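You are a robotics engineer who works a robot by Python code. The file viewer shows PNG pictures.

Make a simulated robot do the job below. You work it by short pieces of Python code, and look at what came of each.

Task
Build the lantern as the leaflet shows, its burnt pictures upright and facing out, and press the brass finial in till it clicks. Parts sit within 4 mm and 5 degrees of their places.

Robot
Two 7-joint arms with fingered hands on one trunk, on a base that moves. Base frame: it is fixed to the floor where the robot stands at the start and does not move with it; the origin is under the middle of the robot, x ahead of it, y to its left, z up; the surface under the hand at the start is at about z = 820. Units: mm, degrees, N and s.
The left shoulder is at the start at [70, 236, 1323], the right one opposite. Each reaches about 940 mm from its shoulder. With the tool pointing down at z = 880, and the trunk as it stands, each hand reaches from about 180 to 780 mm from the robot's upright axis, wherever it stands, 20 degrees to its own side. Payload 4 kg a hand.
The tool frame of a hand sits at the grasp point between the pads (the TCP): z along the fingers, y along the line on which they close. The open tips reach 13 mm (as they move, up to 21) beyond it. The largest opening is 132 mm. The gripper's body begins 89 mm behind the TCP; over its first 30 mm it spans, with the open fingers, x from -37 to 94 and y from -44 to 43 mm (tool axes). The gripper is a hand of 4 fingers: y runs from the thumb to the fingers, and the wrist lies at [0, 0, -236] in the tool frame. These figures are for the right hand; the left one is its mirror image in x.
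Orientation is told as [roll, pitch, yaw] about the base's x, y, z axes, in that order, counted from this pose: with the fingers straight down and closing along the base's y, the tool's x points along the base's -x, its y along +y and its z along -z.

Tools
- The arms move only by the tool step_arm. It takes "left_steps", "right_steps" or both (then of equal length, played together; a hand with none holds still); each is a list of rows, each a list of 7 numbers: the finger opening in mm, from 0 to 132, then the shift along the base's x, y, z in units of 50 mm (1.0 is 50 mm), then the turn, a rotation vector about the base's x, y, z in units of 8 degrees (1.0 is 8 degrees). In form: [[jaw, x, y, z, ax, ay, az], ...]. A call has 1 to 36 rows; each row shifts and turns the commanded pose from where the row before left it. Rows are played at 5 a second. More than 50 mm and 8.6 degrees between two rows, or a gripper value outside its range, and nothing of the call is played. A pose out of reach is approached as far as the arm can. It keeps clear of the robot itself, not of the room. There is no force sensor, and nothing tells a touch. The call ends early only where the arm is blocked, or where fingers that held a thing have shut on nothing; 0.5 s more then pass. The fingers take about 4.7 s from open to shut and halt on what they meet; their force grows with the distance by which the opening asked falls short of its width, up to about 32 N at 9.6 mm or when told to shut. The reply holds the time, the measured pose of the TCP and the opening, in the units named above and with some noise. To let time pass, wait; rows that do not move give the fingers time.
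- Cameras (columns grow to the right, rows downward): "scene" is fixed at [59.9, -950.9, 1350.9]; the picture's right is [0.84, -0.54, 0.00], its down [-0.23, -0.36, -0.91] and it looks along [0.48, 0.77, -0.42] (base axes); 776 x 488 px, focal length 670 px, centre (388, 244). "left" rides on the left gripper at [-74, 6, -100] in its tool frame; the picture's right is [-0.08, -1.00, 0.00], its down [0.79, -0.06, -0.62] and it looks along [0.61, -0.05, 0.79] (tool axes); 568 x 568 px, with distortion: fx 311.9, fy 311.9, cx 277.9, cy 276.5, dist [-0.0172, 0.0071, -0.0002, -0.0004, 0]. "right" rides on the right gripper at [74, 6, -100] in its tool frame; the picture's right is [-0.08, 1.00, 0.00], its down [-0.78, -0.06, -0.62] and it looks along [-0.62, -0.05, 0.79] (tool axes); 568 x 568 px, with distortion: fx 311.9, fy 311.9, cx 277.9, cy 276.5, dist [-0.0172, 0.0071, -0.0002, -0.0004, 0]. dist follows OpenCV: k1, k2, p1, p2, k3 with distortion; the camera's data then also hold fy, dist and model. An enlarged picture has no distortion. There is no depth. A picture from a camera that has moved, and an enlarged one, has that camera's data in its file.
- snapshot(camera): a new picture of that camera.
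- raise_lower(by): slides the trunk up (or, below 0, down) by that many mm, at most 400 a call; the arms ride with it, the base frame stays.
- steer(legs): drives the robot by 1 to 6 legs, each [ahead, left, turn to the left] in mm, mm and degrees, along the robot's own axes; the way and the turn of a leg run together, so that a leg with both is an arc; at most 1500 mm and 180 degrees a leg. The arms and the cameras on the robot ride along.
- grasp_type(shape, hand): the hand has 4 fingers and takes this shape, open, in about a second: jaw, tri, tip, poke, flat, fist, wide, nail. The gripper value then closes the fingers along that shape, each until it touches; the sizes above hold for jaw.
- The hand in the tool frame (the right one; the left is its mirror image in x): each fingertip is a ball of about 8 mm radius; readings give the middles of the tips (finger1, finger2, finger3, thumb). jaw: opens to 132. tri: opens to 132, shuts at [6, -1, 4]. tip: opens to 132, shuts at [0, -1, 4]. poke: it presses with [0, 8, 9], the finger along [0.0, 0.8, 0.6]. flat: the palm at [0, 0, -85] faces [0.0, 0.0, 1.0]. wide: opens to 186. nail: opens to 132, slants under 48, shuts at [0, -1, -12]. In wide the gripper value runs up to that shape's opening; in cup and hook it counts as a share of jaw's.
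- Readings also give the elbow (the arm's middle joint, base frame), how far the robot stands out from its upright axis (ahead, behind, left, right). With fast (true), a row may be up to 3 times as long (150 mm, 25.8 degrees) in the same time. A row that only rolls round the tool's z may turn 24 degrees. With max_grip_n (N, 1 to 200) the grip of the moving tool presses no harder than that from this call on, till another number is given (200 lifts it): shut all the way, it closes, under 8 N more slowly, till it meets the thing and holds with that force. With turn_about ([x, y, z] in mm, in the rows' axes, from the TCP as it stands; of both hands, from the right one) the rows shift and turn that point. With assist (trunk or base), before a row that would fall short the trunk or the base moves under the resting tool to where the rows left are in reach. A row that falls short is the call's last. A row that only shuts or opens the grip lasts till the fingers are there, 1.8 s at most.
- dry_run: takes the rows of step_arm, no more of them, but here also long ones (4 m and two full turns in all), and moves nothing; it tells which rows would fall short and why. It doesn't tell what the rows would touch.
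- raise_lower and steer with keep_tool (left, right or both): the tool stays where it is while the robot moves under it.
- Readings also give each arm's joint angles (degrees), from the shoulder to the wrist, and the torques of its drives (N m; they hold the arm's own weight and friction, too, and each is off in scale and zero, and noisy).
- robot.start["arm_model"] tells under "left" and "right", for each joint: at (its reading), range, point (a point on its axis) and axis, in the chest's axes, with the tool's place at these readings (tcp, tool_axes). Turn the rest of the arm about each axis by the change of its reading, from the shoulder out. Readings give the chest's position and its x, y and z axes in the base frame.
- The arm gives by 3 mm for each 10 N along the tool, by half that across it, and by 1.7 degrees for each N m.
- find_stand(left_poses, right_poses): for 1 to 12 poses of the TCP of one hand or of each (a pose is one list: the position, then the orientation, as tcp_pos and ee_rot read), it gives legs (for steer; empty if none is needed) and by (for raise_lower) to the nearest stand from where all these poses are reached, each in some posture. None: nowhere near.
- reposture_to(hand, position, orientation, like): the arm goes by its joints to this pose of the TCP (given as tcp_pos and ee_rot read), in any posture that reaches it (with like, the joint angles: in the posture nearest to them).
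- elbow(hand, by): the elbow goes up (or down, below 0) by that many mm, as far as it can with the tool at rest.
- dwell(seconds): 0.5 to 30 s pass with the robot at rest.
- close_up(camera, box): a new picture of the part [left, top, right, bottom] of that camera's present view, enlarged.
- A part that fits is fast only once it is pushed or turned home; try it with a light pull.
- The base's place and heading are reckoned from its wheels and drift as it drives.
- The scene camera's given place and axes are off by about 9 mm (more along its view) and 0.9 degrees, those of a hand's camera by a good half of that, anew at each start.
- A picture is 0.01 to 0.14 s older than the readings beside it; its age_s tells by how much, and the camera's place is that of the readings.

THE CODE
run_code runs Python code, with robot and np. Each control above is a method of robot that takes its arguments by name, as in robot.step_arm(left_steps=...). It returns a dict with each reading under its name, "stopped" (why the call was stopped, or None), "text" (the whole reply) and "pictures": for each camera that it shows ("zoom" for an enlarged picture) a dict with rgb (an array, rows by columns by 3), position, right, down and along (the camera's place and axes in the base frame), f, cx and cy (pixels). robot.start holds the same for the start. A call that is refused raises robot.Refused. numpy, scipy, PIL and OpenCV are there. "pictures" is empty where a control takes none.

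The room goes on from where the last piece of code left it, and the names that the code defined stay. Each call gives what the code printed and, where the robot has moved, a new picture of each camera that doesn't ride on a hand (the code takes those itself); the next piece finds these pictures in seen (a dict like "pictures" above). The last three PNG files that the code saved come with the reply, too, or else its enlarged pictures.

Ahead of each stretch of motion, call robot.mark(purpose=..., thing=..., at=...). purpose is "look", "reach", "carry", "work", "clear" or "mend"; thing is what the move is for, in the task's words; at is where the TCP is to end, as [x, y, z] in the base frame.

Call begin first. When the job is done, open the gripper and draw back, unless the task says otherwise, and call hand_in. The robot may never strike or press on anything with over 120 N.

Request:
begin()

```text
The code runs in /workdir/runs/start0.
t: 0.0
left_tcp_pos: [476.0, 90.4, 1086.9]
left_ee_rot: [0.1, 0.1, 0.0]
left_finger_gap: 131.9
left_shape: jaw
left_fingertips: [[-23.6, 74.3, 5.1], [-0.4, 74.4, 4.7], [22.0, 73.5, 5.3], [0.4, -76.0, 3.9]]
left_joint angles: [117.6, 24.2, -110.4, 111.2, -72.9, 20.1, -94.5]
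left_joint torques: [17.09, 0.33, 7.69, -2.89, -0.07, 0.02, -0.09]
left_elbow: [370.6, 352.9, 1464.2]
right_tcp_pos: [517.0, -333.0, 1156.8]
right_ee_rot: [0.0, 0.1, 0.0]
right_finger_gap: 131.9
right_shape: jaw
right_fingertips: [[23.1, 74.8, 5.2], [-0.4, 74.7, 5.4], [-23.2, 74.2, 5.1], [-0.1, -74.3, 3.7]]
right_joint angles: [-34.7, 139.2, 34.1, 104.9, -66.9, 33.8, 51.0]
right_joint torques: [17.06, 7.11, 8.22, -5.87, 0.11, 0.19, 0.01]
right_elbow: [249.3, -447.6, 1533.7]
trunk travel left (down, up): [-802.0, 138.0]
robot x, y, heading: [-0.3, 2.0, -0.3]
stands out: [577.0, 288.0, 421.0, 535.0]
chest position: [3.2, -0.7, 1321.7]
chest axes: [[1.0, 0.0, -0.0036], [0.0, 1.0, 0.0007], [0.0036, -0.0007, 1.0]]
at 0 s; pictures: scene
```

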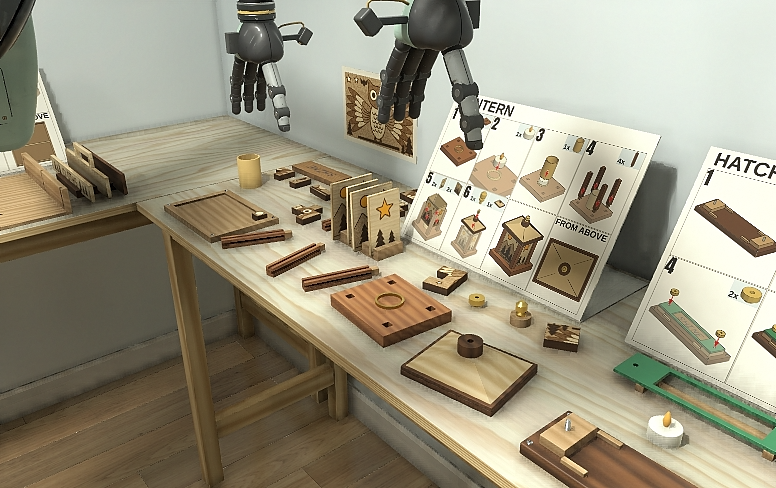

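```python
from PIL import Image
import cv2
def save(p,name):
    Image.fromarray(p['rgb']).save(name)
r=robot.close_up(camera='scene',box=[400,90,670,320])
print(r['text']); print({k:(v if k!='rgb' else v.shape) for k,v in r['pictures']['zoom'].items()})
save(r['pictures']['zoom'],'a.png')
for c in ['left','right']:
    r=robot.snapshot(camera=c)
    save(r['pictures'][c],c+'.png')
    print({k:(v if k!='rgb' else v.shape) for k,v in r['pictures'][c].items()})
print(robot.start.keys()); print(robot.start['arm_model'])
```

```text
2.12 times; it has an f, cx and cy of its own
{'position': array([  59.9, -950.9, 1350.9]), 'right': array([ 0.8449, -0.535 ,  0.    ]), 'down': array([-0.2269, -0.3583, -0.9056]), 'along': array([ 0.4845,  0.7651, -0.424 ]), 'f': 1422.4, 'cx': 76.1, 'cy': 326.7, 'age_s': 0.051, 'rgb': (488, 776, 3)}
{'position': array([ 550.2,   94.7, 1188.1]), 'right': array([ 0.0772, -0.997 , -0.0014]), 'down': array([-0.7841, -0.0616,  0.6176]), 'along': array([-0.6158, -0.0466, -0.7865]), 'f': 311.9, 'cx': 277.9, 'cy': 276.5, 'fy': 311.9, 'dist': array([-0.0172,  0.0071, -0.0002, -0.0004,  0.    ]), 'model': 'radial', 'age_s': 0.041, 'rgb': (568, 568, 3)}
{'position': array([ 443.6, -325.1, 1257.4]), 'right': array([ 7.860e-02,  9.969e-01, -9.000e-04]), 'down': array([ 0.7859, -0.0614,  0.6153]), 'along': array([ 0.6133, -0.0491, -0.7883]), 'f': 311.9, 'cx': 277.9, 'cy': 276.5, 'fy': 311.9, 'dist': array([-0.0172,  0.0071, -0.0002, -0.0004,  0.    ]), 'model': 'radial', 'age_s': 0.055, 'rgb': (568, 568, 3)}
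dict_keys(['stopped', 'text', 't', 'left_tcp_pos', 'left_ee_rot', 'left_finger_gap', 'left_shape', 'left_fingertips', 'left_joint angles', 'left_joint torques', 'left_elbow', 'right_tcp_pos', 'right_ee_rot', 'right_finger_gap', 'right_shape', 'right_fingertips', 'right_joint angles', 'right_joint torques', 'right_elbow', 'trunk travel left (down, up)', 'robot x, y, heading', 'stands out', 'chest position', 'chest axes', 'pictures', 'arm_model'])
{'left': {'at': [117.56, 24.21, -110.44, 111.19, -72.93, 20.09, -94.48], 'range': [[-66.0, 170.0], [-23.0, 147.0], [-147.0, 147.0], [2.0, 144.0], [-84.0, 84.0], [-115.0, 115.0], [-172.0, 172.0]], 'point': [[65.3, 163.2, 0.4], [65.3, 236.5, 0.3], [149.4, 279.3, 44.6], [361.4, 352.2, 143.8], [440.3, 89.7, 77.9], [467.6, 91.7, 4.4], [468.0, 91.7, -50.6]], 'axis': [[0.0, -1.0, 0.0007], [-0.4659, 0.0007, 0.8848], [-0.807, -0.4104, -0.4246], [0.3099, 0.3178, -0.8961], [-0.9342, -0.0737, -0.3492], [-0.0782, 0.9969, -0.0011], [-0.006, 0.0006, 1.0]], 'slides': [False, False, False, False, False, False, False], 'tcp': [469.1, 91.6, -231.9], 'tool_axes': [[-1.0, -0.0001, -0.006], [-0.0001, 1.0, -0.0006], [0.006, -0.0006, -1.0]]}, 'right': {'at': [-34.69, 139.17, 34.08, 104.85, -66.92, 33.79, 50.99], 'range': [[-66.0, 170.0], [-23.0, 147.0], [-147.0, 147.0], [2.0, 144.0], [-84.0, 84.0], [-115.0, 115.0], [-172.0, 172.0]], 'point': [[65.3, -161.3, 0.6], [65.3, -234.5, 0.7], [109.9, -302.6, 65.7], [242.1, -448.2, 212.2], [472.5, -302.9, 139.7], [506.8, -330.4, 74.7], [507.1, -330.5, 19.7]], 'axis': [[0.0, -1.0, 0.0007], [-0.8243, 0.0004, 0.5662], [0.4284, -0.6534, 0.6241], [-0.1552, 0.6273, 0.7632], [0.6423, -0.5229, 0.5604], [0.6297, 0.7769, 0.0032], [0.006, -0.0007, -1.0]], 'slides': [False, False, False, False, False, False, False], 'tcp': [508.2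, -330.6, -161.6], 'tool_axes': [[-1.0, 0.0003, -0.006], [0.0003, 1.0, -0.0007], [0.006, -0.0007, -1.0]]}}
at 0 s; pictures: a.png, left.png, right.png
```

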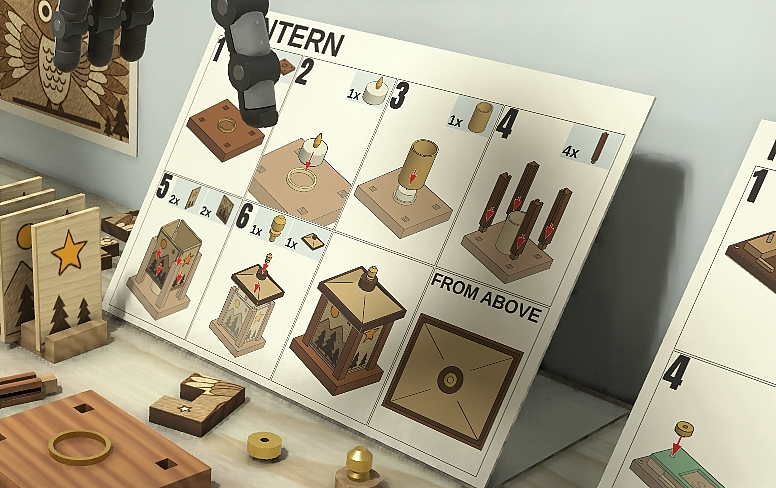

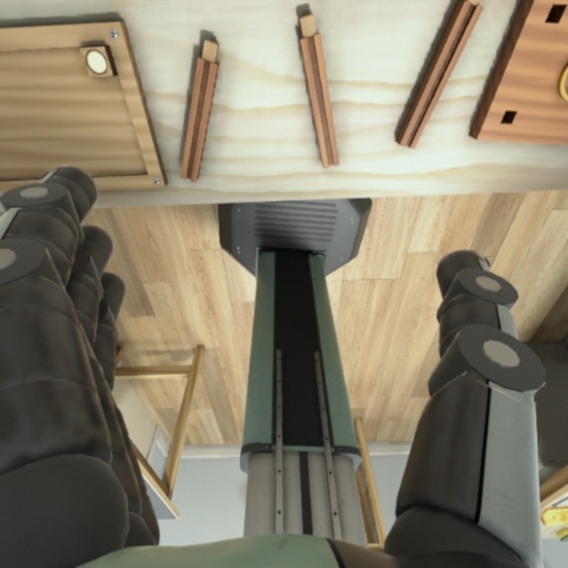

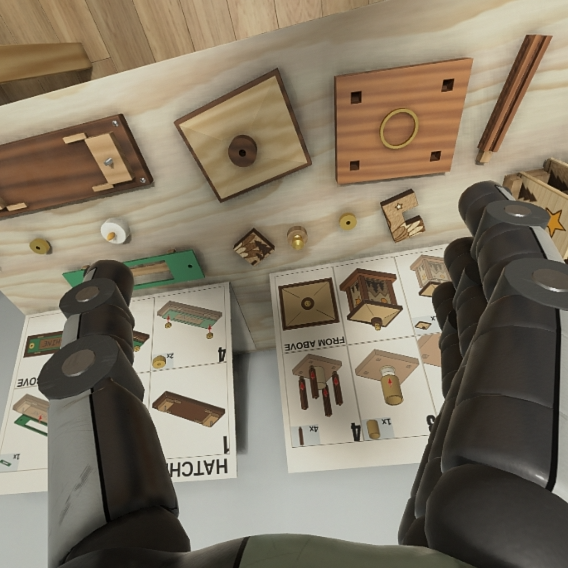

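```python
def zoom(cam,box,name):
    r=robot.close_up(camera=cam,box=list(box)); p=r['pictures']['zoom']; save(p,name); return p
z1=zoom('scene',[405,165,535,265],'a.png')
z2=zoom('scene',[470,195,620,305],'b.png')
z3=zoom('scene',[510,120,650,230],'c.png')
```

```text
at 0 s; pictures: a.png, b.png, c.png
```

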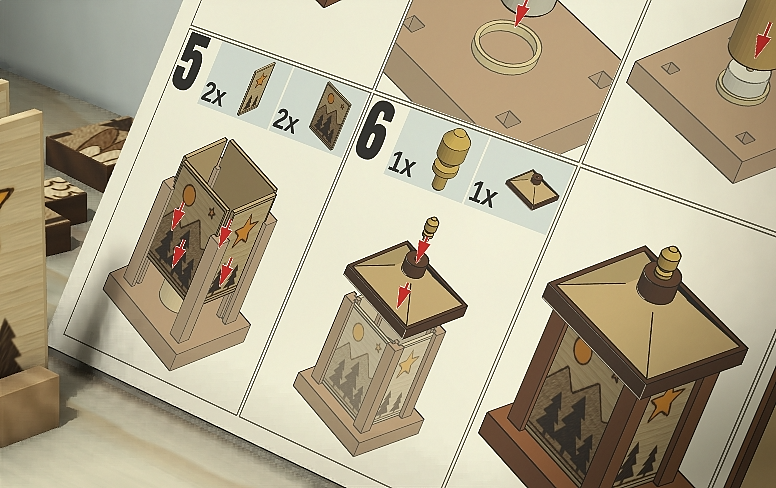

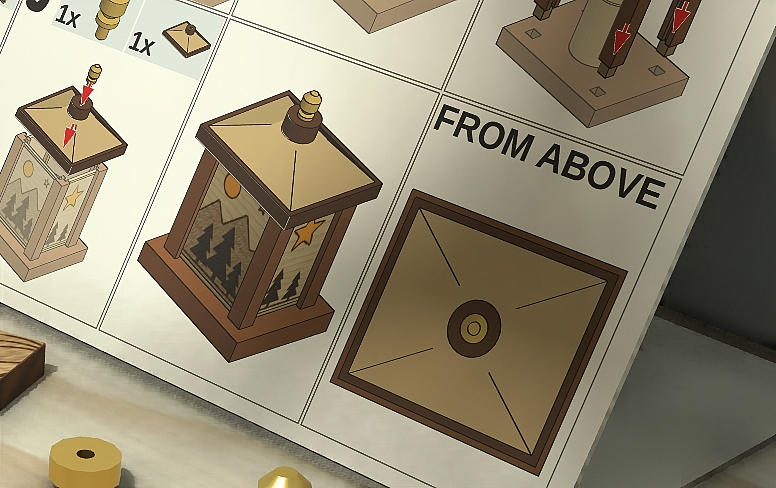

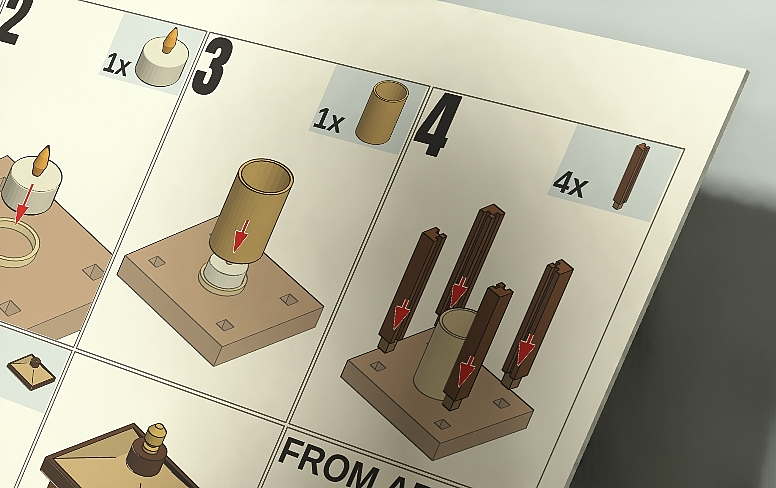

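```python
z4=zoom('scene',[150,130,350,260],'a.png')
z5=zoom('scene',[280,150,440,280],'b.png')
z6=zoom('scene',[200,200,400,320],'c.png')
```

```text
at 0 s; pictures: a.png, b.png, c.png
```

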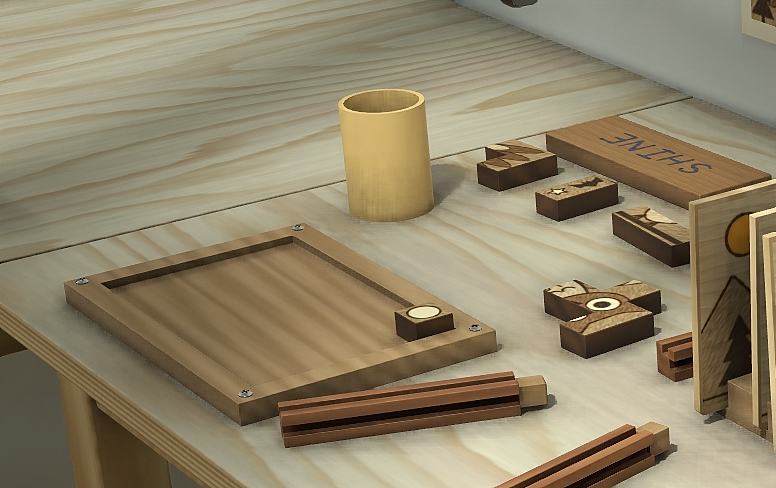

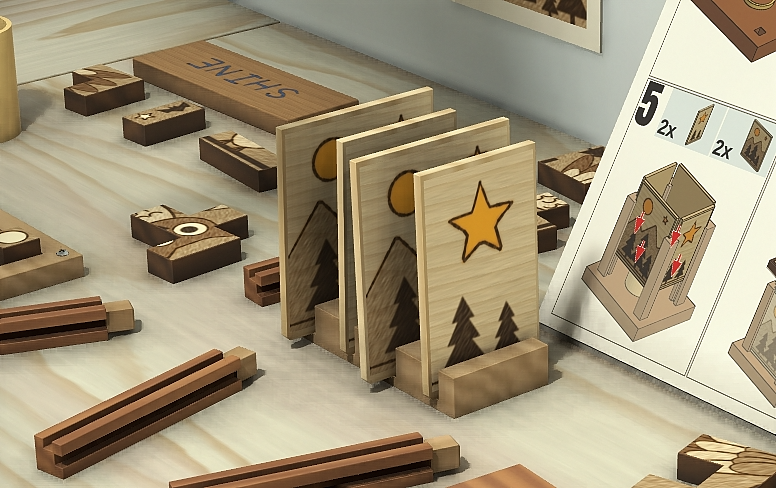

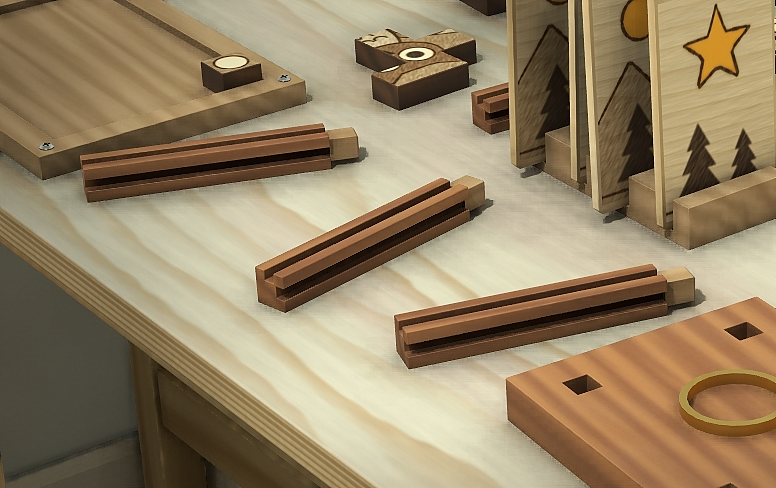

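```python
z7=zoom('scene',[255,235,335,285],'a.png')
z8=zoom('scene',[560,155,640,230],'b.png')
z9=zoom('left',[160,0,360,200],'c.png')
```

```text
at 0 s; pictures: a.png, b.png, c.png
```

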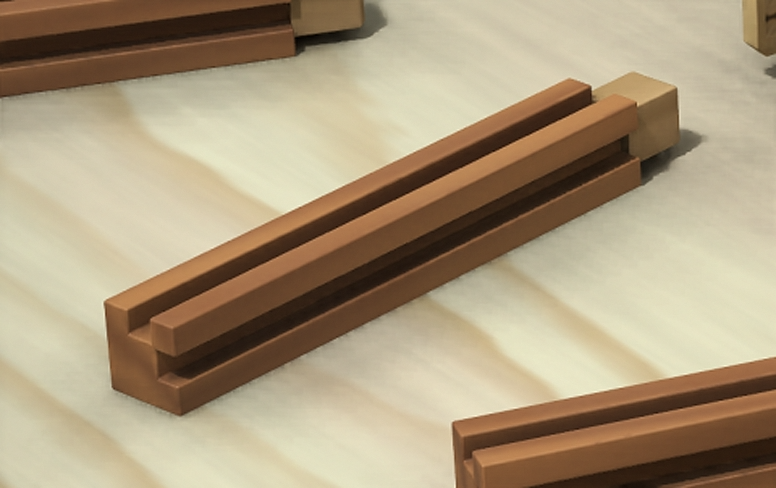

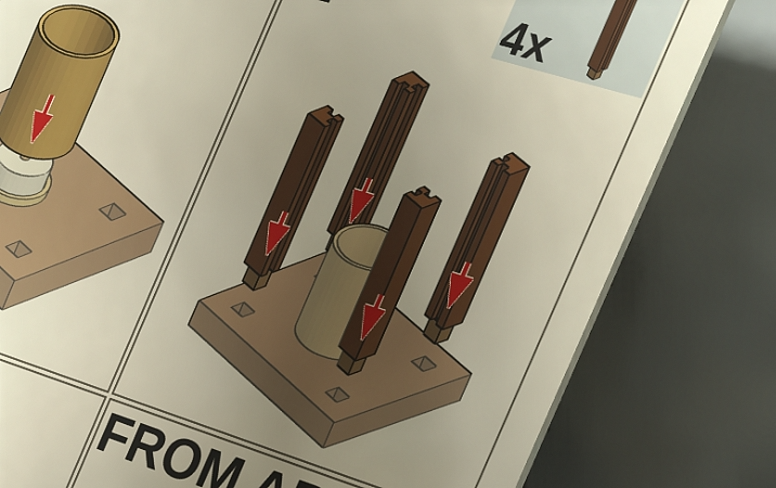

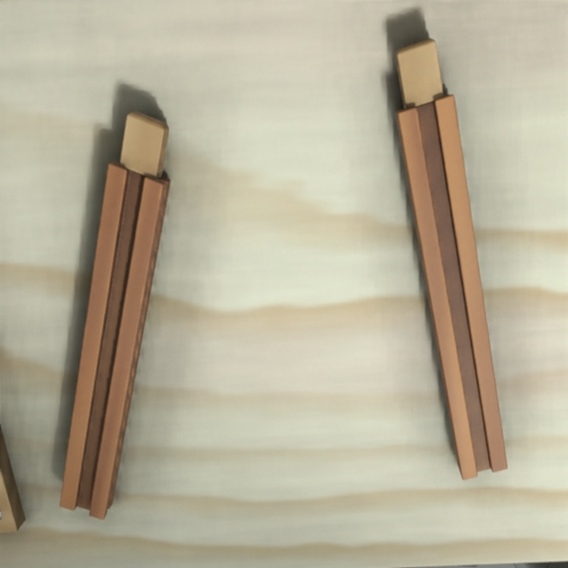

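```python
z10=zoom('right',[320,30,500,210],'a.png')
z11=zoom('right',[160,60,370,270],'b.png')
z12=zoom('right',[440,20,568,280],'c.png')
```

```text
at 0 s; pictures: a.png, b.png, c.png
```

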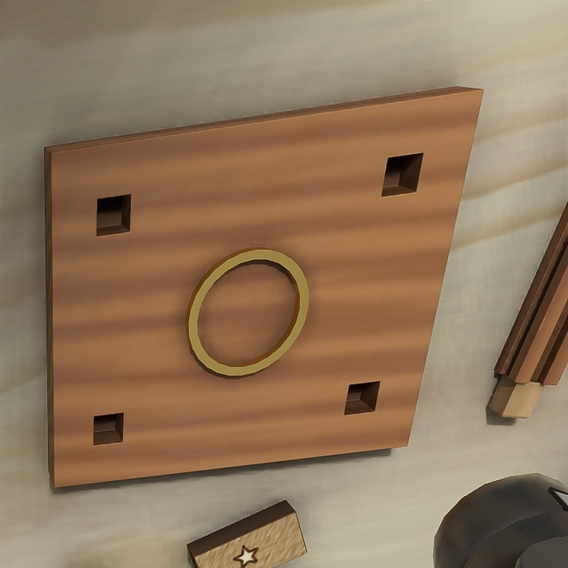

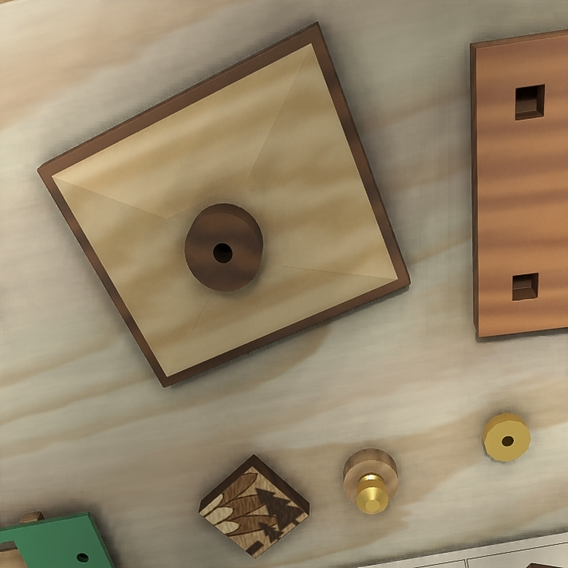

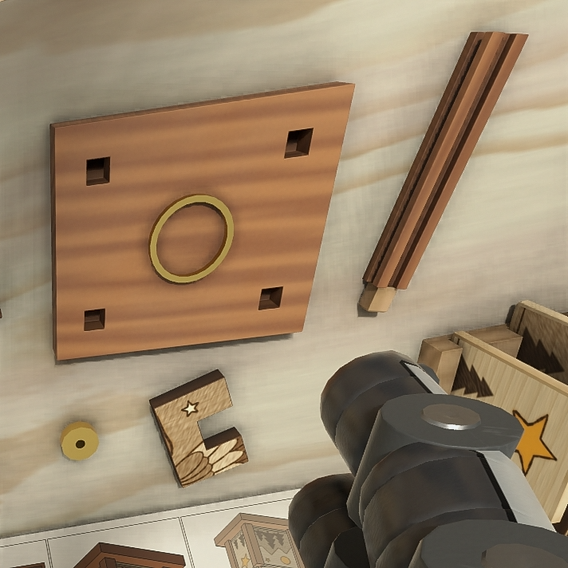

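```python
from scipy.spatial.transform import Rotation as Rot
np.set_printoptions(precision=2,suppress=True,linewidth=160)
def camR(p):
    R=np.array([p['right'],p['down'],p['along']]).T
    u,s,vt=np.linalg.svd(R); return u@vt
def Kof(p): return np.array([[p['f'],0,p['cx']],[0,p.get('fy',p['f']),p['cy']],[0,0,1.]])
def ray(p,uv):
    uv=np.array(uv,float).reshape(-1,1,2)
    n=cv2.undistortPoints(uv,Kof(p),np.array(p.get('dist',np.zeros(5)),float)).reshape(-1,2)
    d=np.c_[n,np.ones(len(n))]@camR(p).T
    return d/np.linalg.norm(d,axis=1)[:,None]
def onz(p,uv,z):
    d=ray(p,uv); o=np.array(p['position']); t=(z-o[2])/d[:,2]
    return (o+d*t[:,None]).squeeze()
def proj(p,X):
    X=np.array(X,float).reshape(-1,3); c=(X-p['position'])@camR(p)
    x=c[:,0]/c[:,2]; y=c[:,1]/c[:,2]
    if 'dist' in p:
        k1,k2,p1,p2,k3=p['dist']; r2=x*x+y*y; f=1+k1*r2+k2*r2*r2+k3*r2**3
        x,y=x*f+2*p1*x*y+p2*(r2+2*x*x),y*f+p1*(r2+2*y*y)+2*p2*x*y
    o=np.c_[p['f']*x+p['cx'],p.get('fy',p['f'])*y+p['cy']]; o[c[:,2]<=0]=-1e4
    return o
def top(p,z,xr,yr,s=1.0,grid=50):
    xs=np.arange(xr[1],xr[0],-1/s); ys=np.arange(yr[1],yr[0],-1/s)
    Y,X=np.meshgrid(ys,xs); uv=proj(p,np.c_[X.ravel(),Y.ravel(),np.full(X.size,z)]).astype(np.float32)
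    im=cv2.remap(p['rgb'],uv[:,0].reshape(X.shape),uv[:,1].reshape(X.shape),cv2.INTER_CUBIC)
    if grid:
        for x in range(int(np.ceil(xr[0]/grid)*grid),int(xr[1])+1,grid):
            v=int((xr[1]-x)*s); cv2.line(im,(0,v),(im.shape[1],v),(0,120,255),1); cv2.putText(im,str(x),(2,v-2),0,0.4,(255,0,0),1)
        for y in range(int(np.ceil(yr[0]/grid)*grid),int(yr[1])+1,grid):
            u=int((yr[1]-y)*s); cv2.line(im,(u,0),(u,im.shape[0]),(0,120,255),1); cv2.putText(im,str(y),(u+2,12),0,0.4,(255,0,0),1)
    return im
def tri(obs):
    A=np.zeros((3,3));b=np.zeros(3)
    for p,uv in obs:
        d=ray(p,uv)[0];M=np.eye(3)-np.outer(d,d);A+=M;b+=M@p['position']
    X=np.linalg.solve(A,b)
    return X,[float(np.linalg.norm(np.cross(X-p['position'],ray(p,uv)[0]))) for p,uv in obs]
S0=robot.snapshot(camera='scene')['pictures']['scene']; L0=robot.snapshot(camera='left')['pictures']['left']; R0=robot.snapshot(camera='right')['pictures']['right']
Image.fromarray(top(S0,820,(250,900),(-750,550),1.1,100)).save('a.png')
Image.fromarray(top(R0,820,(250,900),(-750,550),1.1,100)).save('b.png')
Image.fromarray(top(L0,820,(250,900),(-750,550),1.1,100)).save('c.png')
```

```text
at 0 s; pictures: a.png, b.png, c.png
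```

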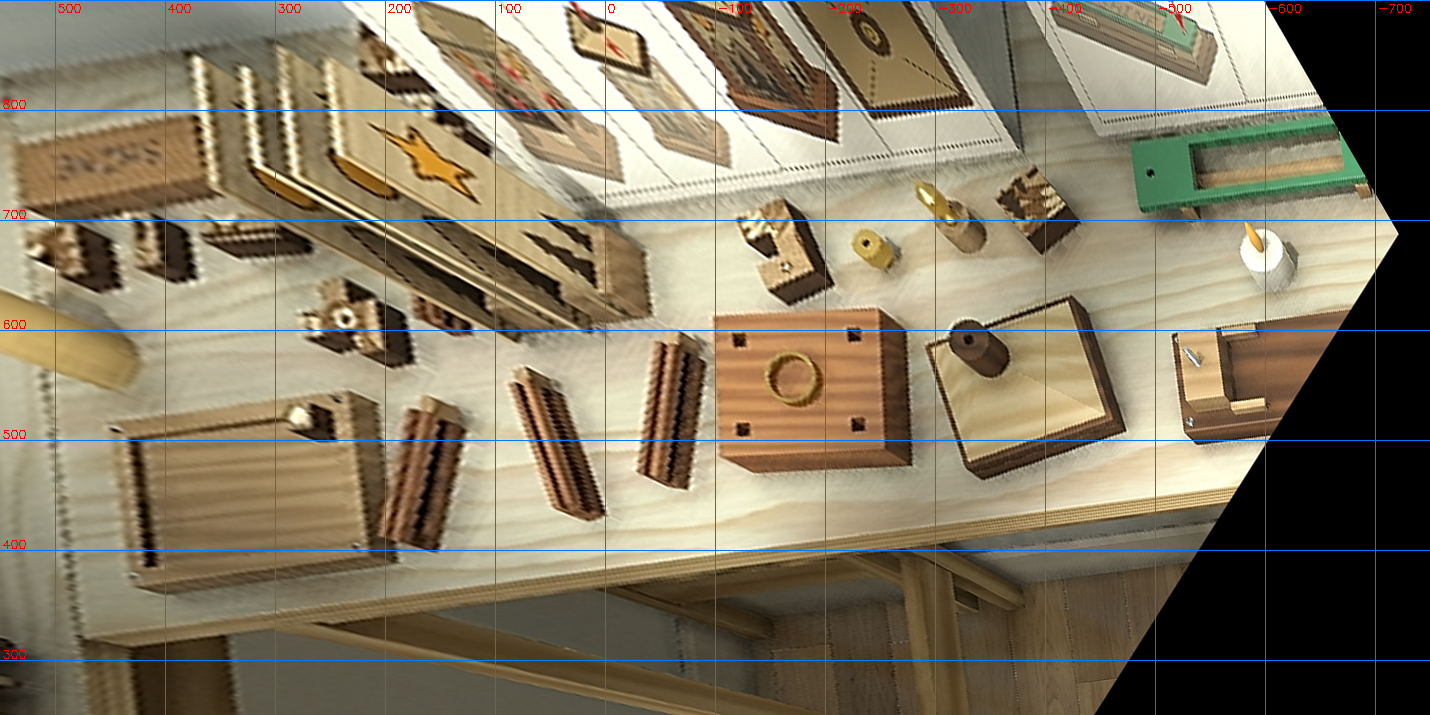

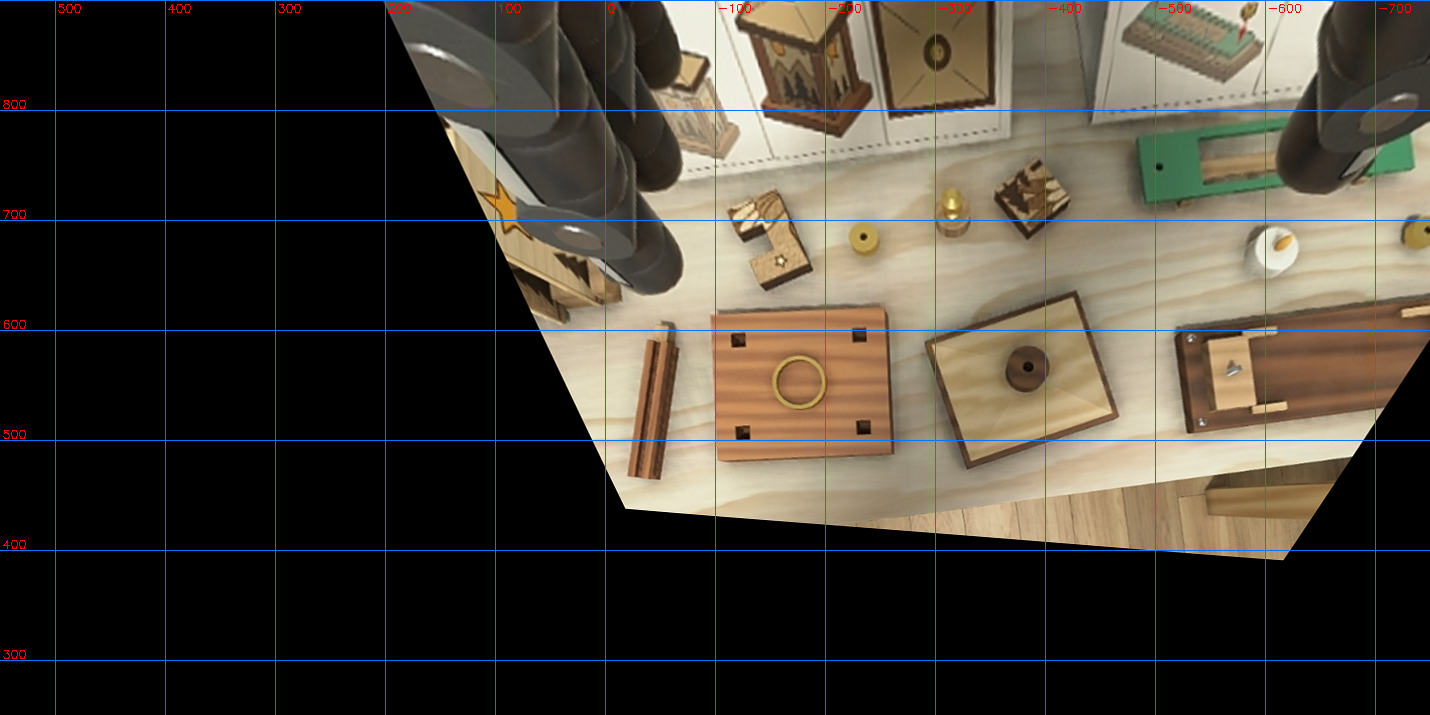

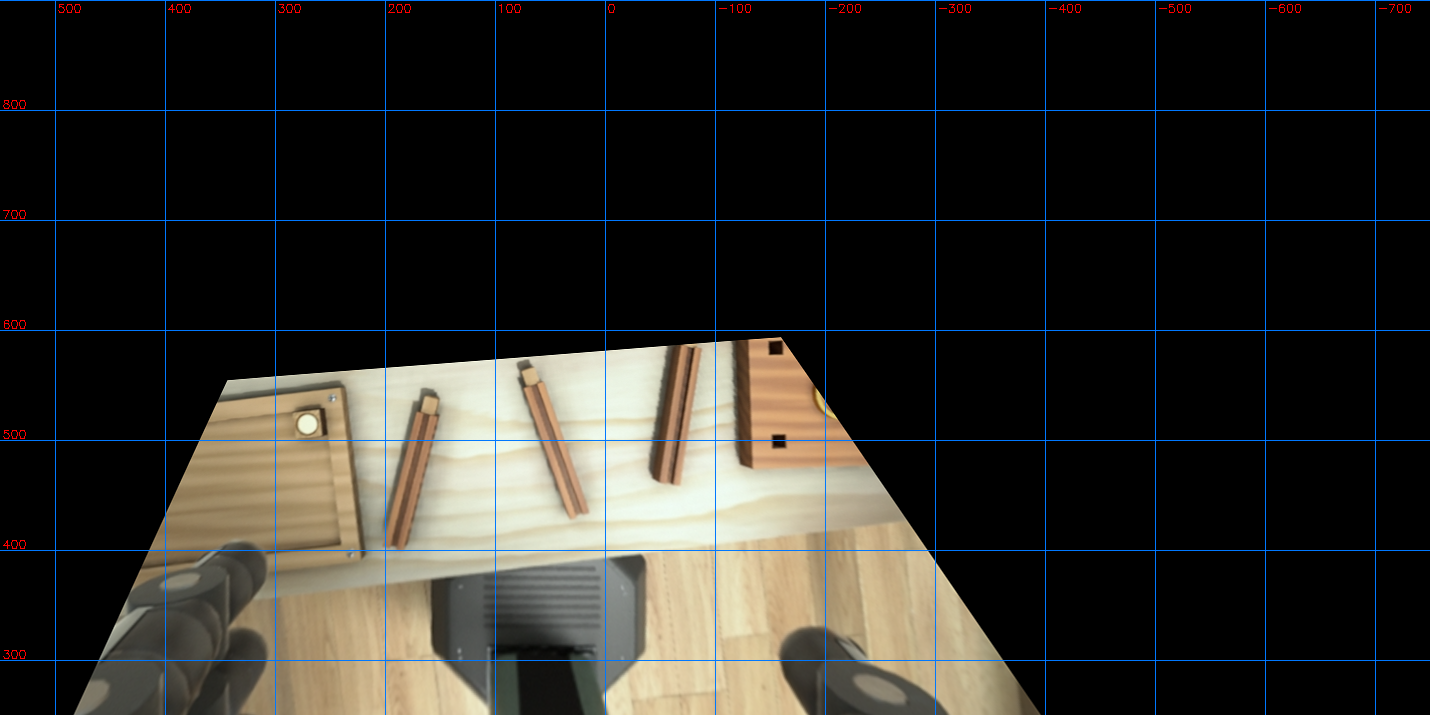

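```python
zh1=zoom('scene',[200,0,340,140],'a.png')
zh2=zoom('scene',[340,0,520,160],'b.png')
zf=zoom('scene',[440,280,570,361],'c.png')
```

```text
at 0 s; pictures: a.png, b.png, c.png
```

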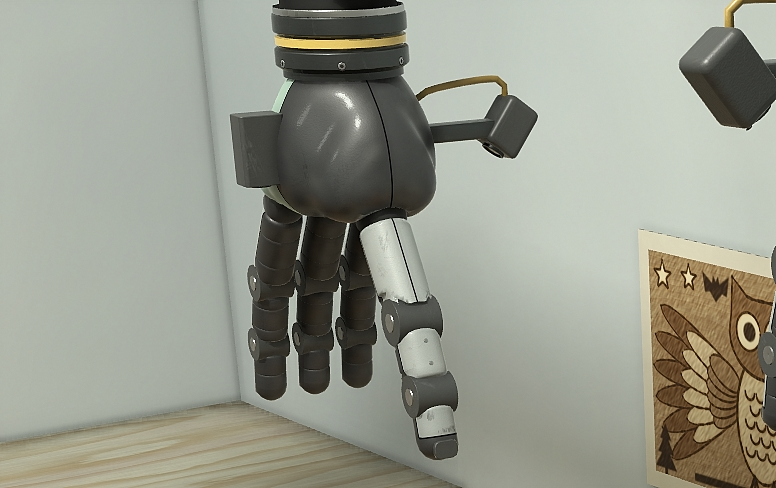

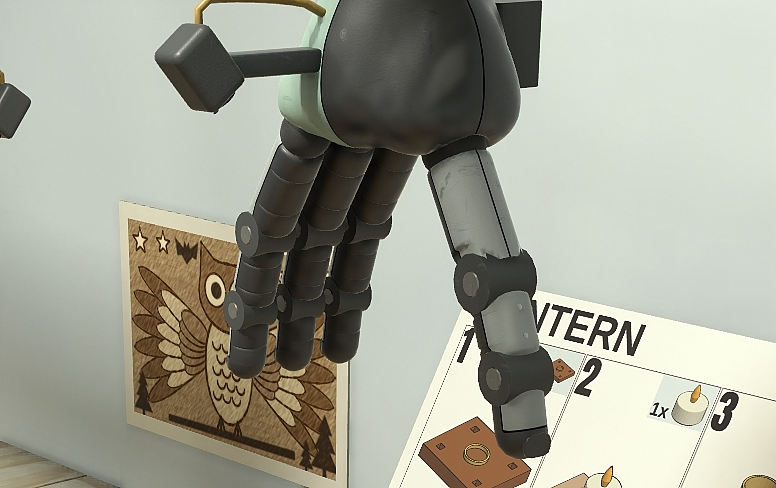

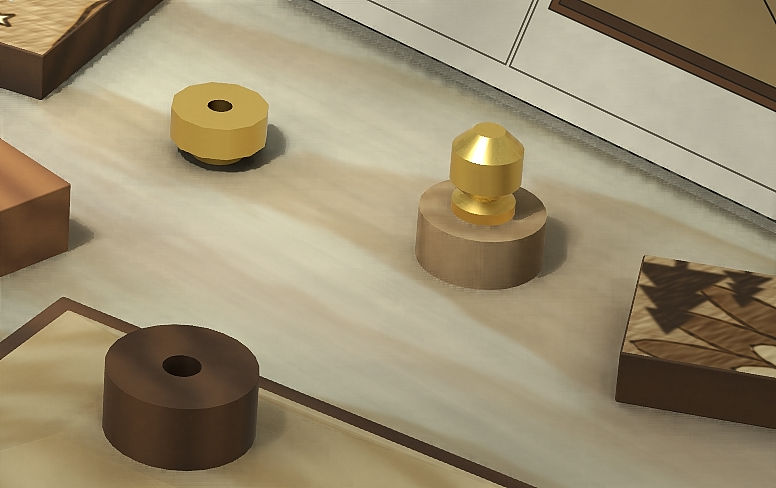

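```python
zc=zoom('scene',[600,390,730,471],'a.png')
zs=zoom('scene',[185,130,315,211],'b.png')
zb=zoom('scene',[326,268,456,350],'c.png')
```

```text
at 0 s; pictures: a.png, b.png, c.png
```

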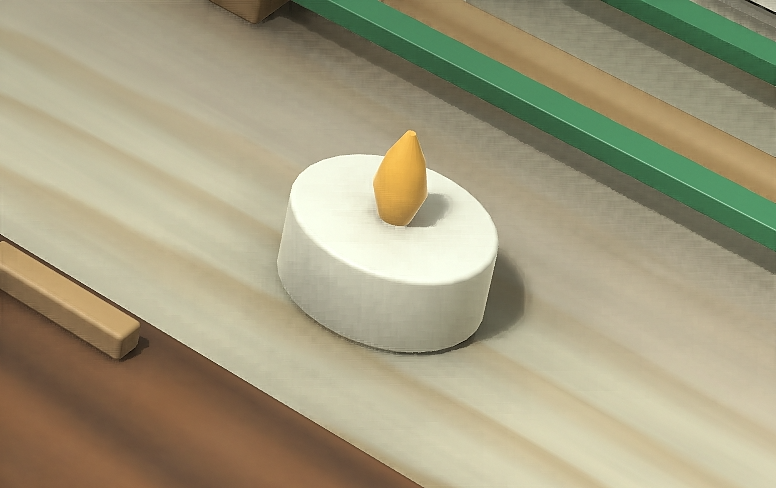

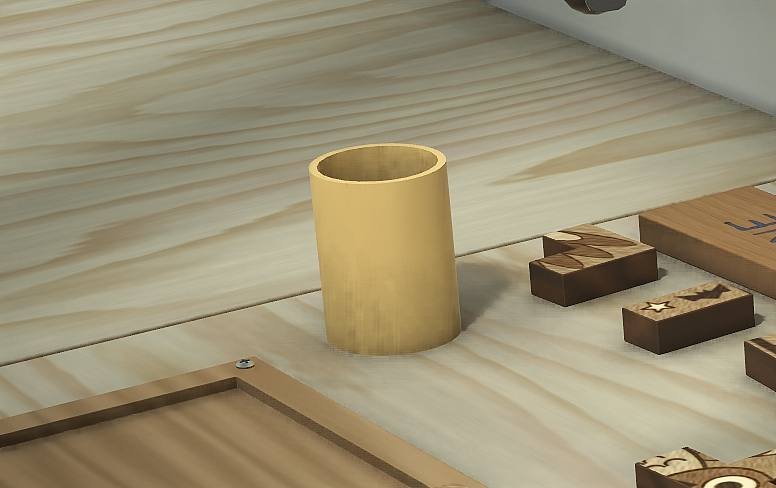

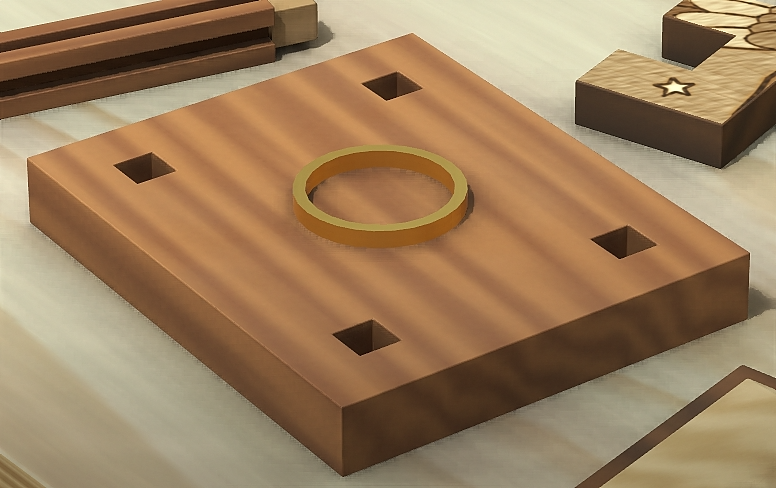

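```python
import time
t0=time.time()
rs=[robot.snapshot(camera='right') for i in range(8)]
print(time.time()-t0, rs[0].keys(), rs[0]['text'])
print(np.array([r['pictures']['right']['position'] for r in rs]))
print(np.array([r['pictures']['right']['along'] for r in rs])*100)
print(z10['position'],z11['position'],z12['position'])
print([m for m in dir(robot) if not m.startswith('_')])
r=robot.dry_run(right_steps=[[60,2.9,-5.4,-6.4,0,0,0]]); print(r)
```

```text
4.842400789260864 dict_keys(['stopped', 'text', 'taken', 'pictures']) taken
[[ 443.6 -325.1 1257.4]
 [ 443.6 -325.1 1257.4]
 [ 443.6 -325.1 1257.4]
 [ 443.6 -325.1 1257.4]
 [ 443.6 -325.1 1257.4]
 [ 443.6 -325.1 1257.4]
 [ 443.6 -325.1 1257.4]
 [ 443.6 -325.1 1257.4]]
[[ 61.33  -4.91 -78.83]
 [ 61.33  -4.91 -78.83]
 [ 61.33  -4.91 -78.83]
 [ 61.33  -4.91 -78.83]
 [ 61.33  -4.91 -78.83]
 [ 61.33  -4.91 -78.83]
 [ 61.33  -4.91 -78.83]
 [ 61.33  -4.91 -78.83]]
[ 443.6 -325.1 1257.4] [ 443.6 -325.1 1257.4] [ 443.6 -325.1 1257.4]
['Refused', 'start']
{'stopped': None, 'text': 'right hand would fall short: row 1 (row 1: joint 1, 2 at its end (1 is at the shoulder); short by 158.0 mm and 0.0 degrees; the last pose is in reach with the trunk moved by -100.0 mm; with assist the robot looks for a place from which the rows are in reach)\nright fingertips at the last pose, as now bent (base frame): [[637.0, -527.0, 832.0], [660.0, -527.0, 832.0], [683.0, -527.0, 832.0], [660.0, -676.0, 833.0]]', 'right hand would fall short': 'row 1 (row 1: joint 1, 2 at its end (1 is at the shoulder); short by 158.0 mm and 0.0 degrees; the last pose is in reach with the trunk moved by -100.0 mm; with assist the robot looks for a place from which the rows are in reach)', 'right fingertips at the last pose, as now bent (base frame)': [[637.0, -527.0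, 832.0], [660.0, -527.0, 832.0], [683.0, -527.0, 832.0], [660.0, -676.0, 833.0]], 'pictures': {}}
at 0 s; pictures: scene
```

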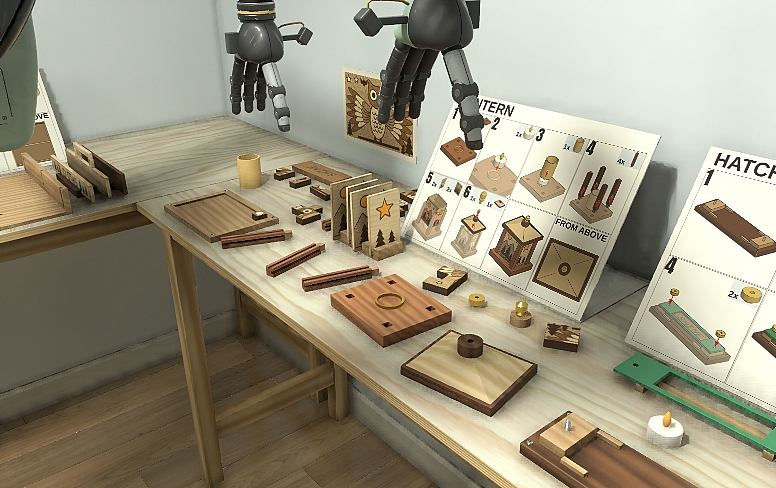

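```python
from scipy.optimize import least_squares
AM=robot.start['arm_model']
RD=np.diag([-1.,1,-1])
def rz(a): return Rot.from_euler('z',a,degrees=True).as_matrix()
def ry(a): return Rot.from_euler('y',a,degrees=True).as_matrix()
def rx(a): return Rot.from_euler('x',a,degrees=True).as_matrix()
def Rof(rpy): return Rot.from_euler('xyz',rpy,degrees=True).as_matrix()@RD
def rpyof(R): return Rot.from_matrix(R@RD.T).as_euler('xyz',degrees=True)
def rodr(ax,a):
    K=np.array([[0,-ax[2],ax[1]],[ax[2],0,-ax[0]],[-ax[1],ax[0],0]]); return np.eye(3)+np.sin(a)*K+(1-np.cos(a))*K@K
for h in AM:
    m=AM[h]; m['ax']=np.array(m['axis'])/np.linalg.norm(m['axis'],axis=1)[:,None]; m['pt']=np.array(m['point']); m['rg']=np.array(m['range'])
CH=np.array(robot.start['chest position']); CA=np.array(robot.start['chest axes']).T
def fk(h,q,dz=0,pts=False,off=(0,0)):
    m=AM[h]; R=np.eye(3); t=np.zeros(3); P=[]
    for i in range(7):
        P.append(R@m['pt'][i]+t)
        Ri=rodr(m['ax'][i],np.radians(q[i]-m['at'][i])); ti=m['pt'][i]-Ri@m['pt'][i]
        t=R@ti+t; R=R@Ri
    o=CH+[off[0],off[1],dz]
    p=CA@(R@np.array(m['tcp'])+t)+o; Rt=CA@R@np.array(m['tool_axes']).T
    if pts: return p,Rt,np.array(P)@CA.T+o
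    return p,Rt
def margin(h,q): rg=AM[h]['rg']; return float(np.min(np.minimum(q-rg[:,0],rg[:,1]-q)))
def ik(h,p,R,q0,dz=0,wmid=0.02,w0=0.0,off=(0,0)):
    rg=AM[h]['rg']; mid=rg.mean(1); half=(rg[:,1]-rg[:,0])/2
    def f(q):
        pp,RR=fk(h,q,dz,off=off)
        return np.r_[pp-p,Rot.from_matrix(RR@R.T).as_rotvec()*300,wmid*100*((q-mid)/half)**3,w0*(q-q0)]
    s=least_squares(f,np.clip(q0,rg[:,0]+.1,rg[:,1]-.1),bounds=(rg[:,0],rg[:,1]),max_nfev=40,xtol=1e-4,ftol=1e-4)
    return s.x,float(np.linalg.norm(s.fun[:6]))
rng=np.random.default_rng(0)
def ikall(h,p,R,dz=0,n=8,off=(0,0)):
    rg=AM[h]['rg']; out=[]
    for i in range(n):
        q,e=ik(h,np.array(p,float),R,rng.uniform(rg[:,0],rg[:,1]) if i else np.array(AM[h]['at']),dz,off=off)
        if e<1.5 and not any(np.abs(q-o).max()<25 for o in out): out.append(q)
    return sorted(out,key=lambda q:-margin(h,q))
for h in ['left','right']: print(fk(h,AM[h]['at']))
def show(name,h,p,R,dz,n=6,off=(0,0)):
    o=ikall(h,p,R,dz,n,off)
    print(name,h,dz,'none' if not o else '')
    for q in o[:3]: print('    ',np.round(q),'m',round(margin(h,q)),'elbow',np.round(fk(h,q,dz,True,off)[2][3]))
t0=time.time()
for dz in [-100,-200]:
    for yaw in [0,90]: show('candle%d'%yaw,'right',[660,-600,840],rz(yaw)@RD,dz)
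    for yaw in [0,90]: show('ring%d'%yaw,'right',[545,-187,862],rz(yaw)@RD,dz)
    for yaw in [0,90,180]: show('sleeve%d'%yaw,'left',[575,450,880],rz(yaw)@RD,dz)
    for yaw in [0,90,180]: show('ring%d'%yaw,'left',[545,-187,900],rz(yaw)@RD,dz)
print(time.time()-t0)
```

```text
(array([ 471.47,   91.06, 1088.18]), array([[-1., -0.,  0.],
       [-0.,  1.,  0.],
       [-0.,  0., -1.]]))
(array([ 510.82, -331.19, 1158.04]), array([[-1.,  0.,  0.],
       [ 0.,  1.,  0.],
       [-0., -0., -1.]]))
candle0 right -100 
     [  69.   30.   11.   12.   -1.  -84. -121.] m 10 elbow [ 358. -414. 1146.]
candle90 right -100 none
ring0 right -100 none
ring90 right -100 
     [ 105.   30. -121.   96.  -65.   10.  -26.] m 19 elbow [ 376. -388. 1285.]
sleeve0 left -100 
     [ 109.   50. -129.   76.  -68.   17. -155.] m 16 elbow [ 304.  487. 1280.]
sleeve90 left -100 
     [107.  -3. 125.  79.  59.  23.  13.] m 20 elbow [ 406.  243. 1308.]
     [ 106.   51. -124.   75.  -72.   15.  -66.] m 12 elbow [ 302.  490. 1270.]
     [-60. 138.  25.  81. -49.  28. -53.] m 6 elbow [ 315.  456. 1333.]
sleeve180 left -100 
     [ 106.   51. -124.   75.  -72.   15.   24.] m 12 elbow [ 302.  490. 1269.]
     [-60. 138.  25.  81. -49.  28.  37.] m 6 elbow [ 315.  456. 1333.]
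ring0 left -100 none
ring90 left -100 none
ring180 left -100 none
candle0 right -200 
     [ 71.  32.  14.  24. -26. -99. -99.] m 16 elbow [ 352. -427. 1057.]
candle90 right -200 
     [ 73.  28.   4.  22.  29. -98. 123.] m 17 elbow [ 370. -401. 1064.]
ring0 right -200 
     [ 120.   29. -125.  100.  -67.   22.   67.] m 17 elbow [ 351. -384. 1262.]
ring90 right -200 
     [ 120.   29. -125.  100.  -67.   22.  -23.] m 17 elbow [ 351. -384. 1262.]
sleeve0 left -200 
     [120.  -3. 127.  82.  59.  34. -79.] m 20 elbow [ 379.  244. 1280.]
     [ 124.   47. -138.   78.  -73.   27. -155.] m 9 elbow [ 290.  476. 1245.]
sleeve90 left -200 
     [ 122.   48. -135.   77.  -76.   25.  -66.] m 8 elbow [ 290.  479. 1237.]
     [-48. 139.  24.  82. -59.  35. -57.] m 8 elbow [ 290.  452. 1282.]
sleeve180 left -200 
     [121.  -3. 128.  82.  58.  35. 101.] m 19 elbow [ 378.  245. 1283.]
     [ 122.   48. -134.   77.  -76.   25.   24.] m 8 elbow [ 290.  479. 1237.]
     [-48. 140.  24.  82. -58.  35.  33.] m 7 elbow [ 290.  451. 1283.]
ring0 left -200 none
ring90 left -200 none
ring180 left -200 none
3.6255221366882324
at 0 s; pictures: none, as the robot has not moved
```

```python
posts={'P1':([425,185],-13),'P2':([452,32],19),'P3':([484,-55],-8),'P4':([630,140],10)}
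holes={'NL':([505,-135],0),'NR':([509,-239],1),'FR':([589,-236],2),'FL':([585,-132],3)}
def best(h,p,R,dz,off=(0,0),n=8):
    o=ikall(h,p,R,dz,n,off); return round(margin(h,o[0])) if o else -1
t0=time.time()
for off in [(0,0),(0,-150)]:
  for dz in [-150]:
    for h,y0,nm in [('left',0,'B'),('left',180,'A'),('right',180,'B'),('right',0,'A')]:
        for t in [30,45,60]:
            a={k:best(h,[*v[0],833],rz(v[1])@ry(-t)@rz(y0)@RD,dz,off) for k,v in posts.items()}
            b={k:best(h,[*v[0],945],rz(2.5+90*v[1])@ry(90-t)@rz(y0)@RD,dz,off) for k,v in holes.items()}
            print(off,dz,h,nm,t,a,b)
print(time.time()-t0)
```

```text
(0, 0) -150 left B 30 {'P1': 0, 'P2': 15, 'P3': 19, 'P4': 20} {'NL': -1, 'NR': 38, 'FR': 7, 'FL': -1}
(0, 0) -150 left B 45 {'P1': -1, 'P2': 0, 'P3': 17, 'P4': 29} {'NL': -1, 'NR': 31, 'FR': -1, 'FL': -1}
(0, 0) -150 left B 60 {'P1': -1, 'P2': 1, 'P3': 13, 'P4': 31} {'NL': 0, 'NR': 20, 'FR': -1, 'FL': -1}
(0, 0) -150 left A 30 {'P1': 0, 'P2': 14, 'P3': 18, 'P4': 19} {'NL': -1, 'NR': 22, 'FR': 5, 'FL': -1}
(0, 0) -150 left A 45 {'P1': -1, 'P2': -1, 'P3': 19, 'P4': 17} {'NL': -1, 'NR': 8, 'FR': 1, 'FL': -1}
(0, 0) -150 left A 60 {'P1': -1, 'P2': -1, 'P3': 18, 'P4': 32} {'NL': 0, 'NR': 10, 'FR': -1, 'FL': -1}
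(0, 0) -150 right B 30 {'P1': -1, 'P2': 21, 'P3': 18, 'P4': 14} {'NL': -1, 'NR': -1, 'FR': 12, 'FL': 37}
(0, 0) -150 right B 45 {'P1': -1, 'P2': 15, 'P3': 10, 'P4': 21} {'NL': -1, 'NR': 2, 'FR': 17, 'FL': 31}
(0, 0) -150 right B 60 {'P1': -1, 'P2': 15, 'P3': 11, 'P4': 25} {'NL': -1, 'NR': -1, 'FR': 17, 'FL': 25}
(0, 0) -150 right A 30 {'P1': -1, 'P2': 21, 'P3': 17, 'P4': 15} {'NL': -1, 'NR': -1, 'FR': 12, 'FL': 0}
(0, 0) -150 right A 45 {'P1': -1, 'P2': 15, 'P3': 12, 'P4': 17} {'NL': -1, 'NR': -1, 'FR': 16, 'FL': 26}
(0, 0) -150 right A 60 {'P1': -1, 'P2': 16, 'P3': 11, 'P4': 30} {'NL': 0, 'NR': -1, 'FR': 18, 'FL': 22}
(0, -150) -150 left B 30 {'P1': 5, 'P2': 8, 'P3': 15, 'P4': 22} {'NL': -1, 'NR': 37, 'FR': 15, 'FL': -1}
(0, -150) -150 left B 45 {'P1': 0, 'P2': 3, 'P3': 10, 'P4': 31} {'NL': -1, 'NR': 37, 'FR': 12, 'FL': -1}
(0, -150) -150 left B 60 {'P1': 6, 'P2': 8, 'P3': 10, 'P4': 27} {'NL': 4, 'NR': 31, 'FR': 2, 'FL': -1}
(0, -150) -150 left A 30 {'P1': 5, 'P2': 8, 'P3': 15, 'P4': 21} {'NL': -1, 'NR': 20, 'FR': 13, 'FL': -1}
(0, -150) -150 left A 45 {'P1': 4, 'P2': 5, 'P3': 9, 'P4': 30} {'NL': -1, 'NR': 0, 'FR': 12, 'FL': -1}
(0, -150) -150 left A 60 {'P1': 6, 'P2': 8, 'P3': 10, 'P4': 27} {'NL': 5, 'NR': 1, 'FR': 16, 'FL': -1}
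(0, -150) -150 right B 30 {'P1': -1, 'P2': 12, 'P3': 2, 'P4': -1} {'NL': -1, 'NR': -1, 'FR': 16, 'FL': 47}
(0, -150) -150 right B 45 {'P1': -1, 'P2': 21, 'P3': 4, 'P4': -1} {'NL': -1, 'NR': -1, 'FR': 16, 'FL': 35}
(0, -150) -150 right B 60 {'P1': -1, 'P2': 23, 'P3': 2, 'P4': 1} {'NL': 1, 'NR': 3, 'FR': 20, 'FL': 30}
(0, -150) -150 right A 30 {'P1': -1, 'P2': 13, 'P3': 7, 'P4': -1} {'NL': -1, 'NR': -1, 'FR': 2, 'FL': 30}
(0, -150) -150 right A 45 {'P1': -1, 'P2': 4, 'P3': 6, 'P4': -1} {'NL': -1, 'NR': -1, 'FR': 19, 'FL': 24}
(0, -150) -150 right A 60 {'P1': -1, 'P2': 24, 'P3': 4, 'P4': 4} {'NL': -1, 'NR': -1, 'FR': 0, 'FL': 18}
55.365633487701416
at 0 s; pictures: none, as the robot has not moved
```

```python
t0=time.time()
for h,y0 in [('left',0),('right',180)]:
  for off in [(0,0),(0,-150),(100,0),(100,-150)]:
    for t in [45,55,65]:
        print(h,off,t,{dz:best(h,[505,-135,945],rz(2.5)@ry(90-t)@rz(y0)@RD,dz,off,n=10) for dz in [-200,-100,0,100]})
print(time.time()-t0)
```

```text
left (0, 0) 45 {-200: -1, -100: -1, 0: -1, 100: -1}
left (0, 0) 55 {-200: 1, -100: -1, 0: -1, 100: -1}
left (0, 0) 65 {-200: 1, -100: -1, 0: -1, 100: -1}
left (0, -150) 45 {-200: -1, -100: 0, 0: -1, 100: -1}
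left (0, -150) 55 {-200: -1, -100: 0, 0: -1, 100: 0}
left (0, -150) 65 {-200: 8, -100: 13, 0: 14, 100: 10}
left (100, 0) 45 {-200: 8, -100: 3, 0: 0, 100: -1}
left (100, 0) 55 {-200: 7, -100: 5, 0: 1, 100: -1}
left (100, 0) 65 {-200: 9, -100: 8, 0: 6, 100: 1}
left (100, -150) 45 {-200: 11, -100: 12, 0: 10, 100: 2}
left (100, -150) 55 {-200: 20, -100: 21, 0: 20, 100: 18}
left (100, -150) 65 {-200: 25, -100: 24, 0: 23, 100: 22}
right (0, 0) 45 {-200: -1, -100: -1, 0: -1, 100: 0}
right (0, 0) 55 {-200: -1, -100: 0, 0: 0, 100: -1}
right (0, 0) 65 {-200: 2, -100: 8, 0: 11, 100: 0}
right (0, -150) 45 {-200: 3, -100: 0, 0: -1, 100: -1}
right (0, -150) 55 {-200: 0, -100: 0, 0: -1, 100: 0}
right (0, -150) 65 {-200: 5, -100: 10, 0: -1, 100: 2}
right (100, 0) 45 {-200: 0, -100: 3, 0: 4, 100: 1}
right (100, 0) 55 {-200: 9, -100: 13, 0: 14, 100: 14}
right (100, 0) 65 {-200: 17, -100: -1, 0: 20, 100: 20}
right (100, -150) 45 {-200: 8, -100: 9, 0: 5, 100: -1}
right (100, -150) 55 {-200: 18, -100: 19, 0: 18, 100: 13}
right (100, -150) 65 {-200: -1, -100: -1, 0: 23, 100: 21}
32.285834550857544
at 0 s; pictures: none, as the robot has not moved
```

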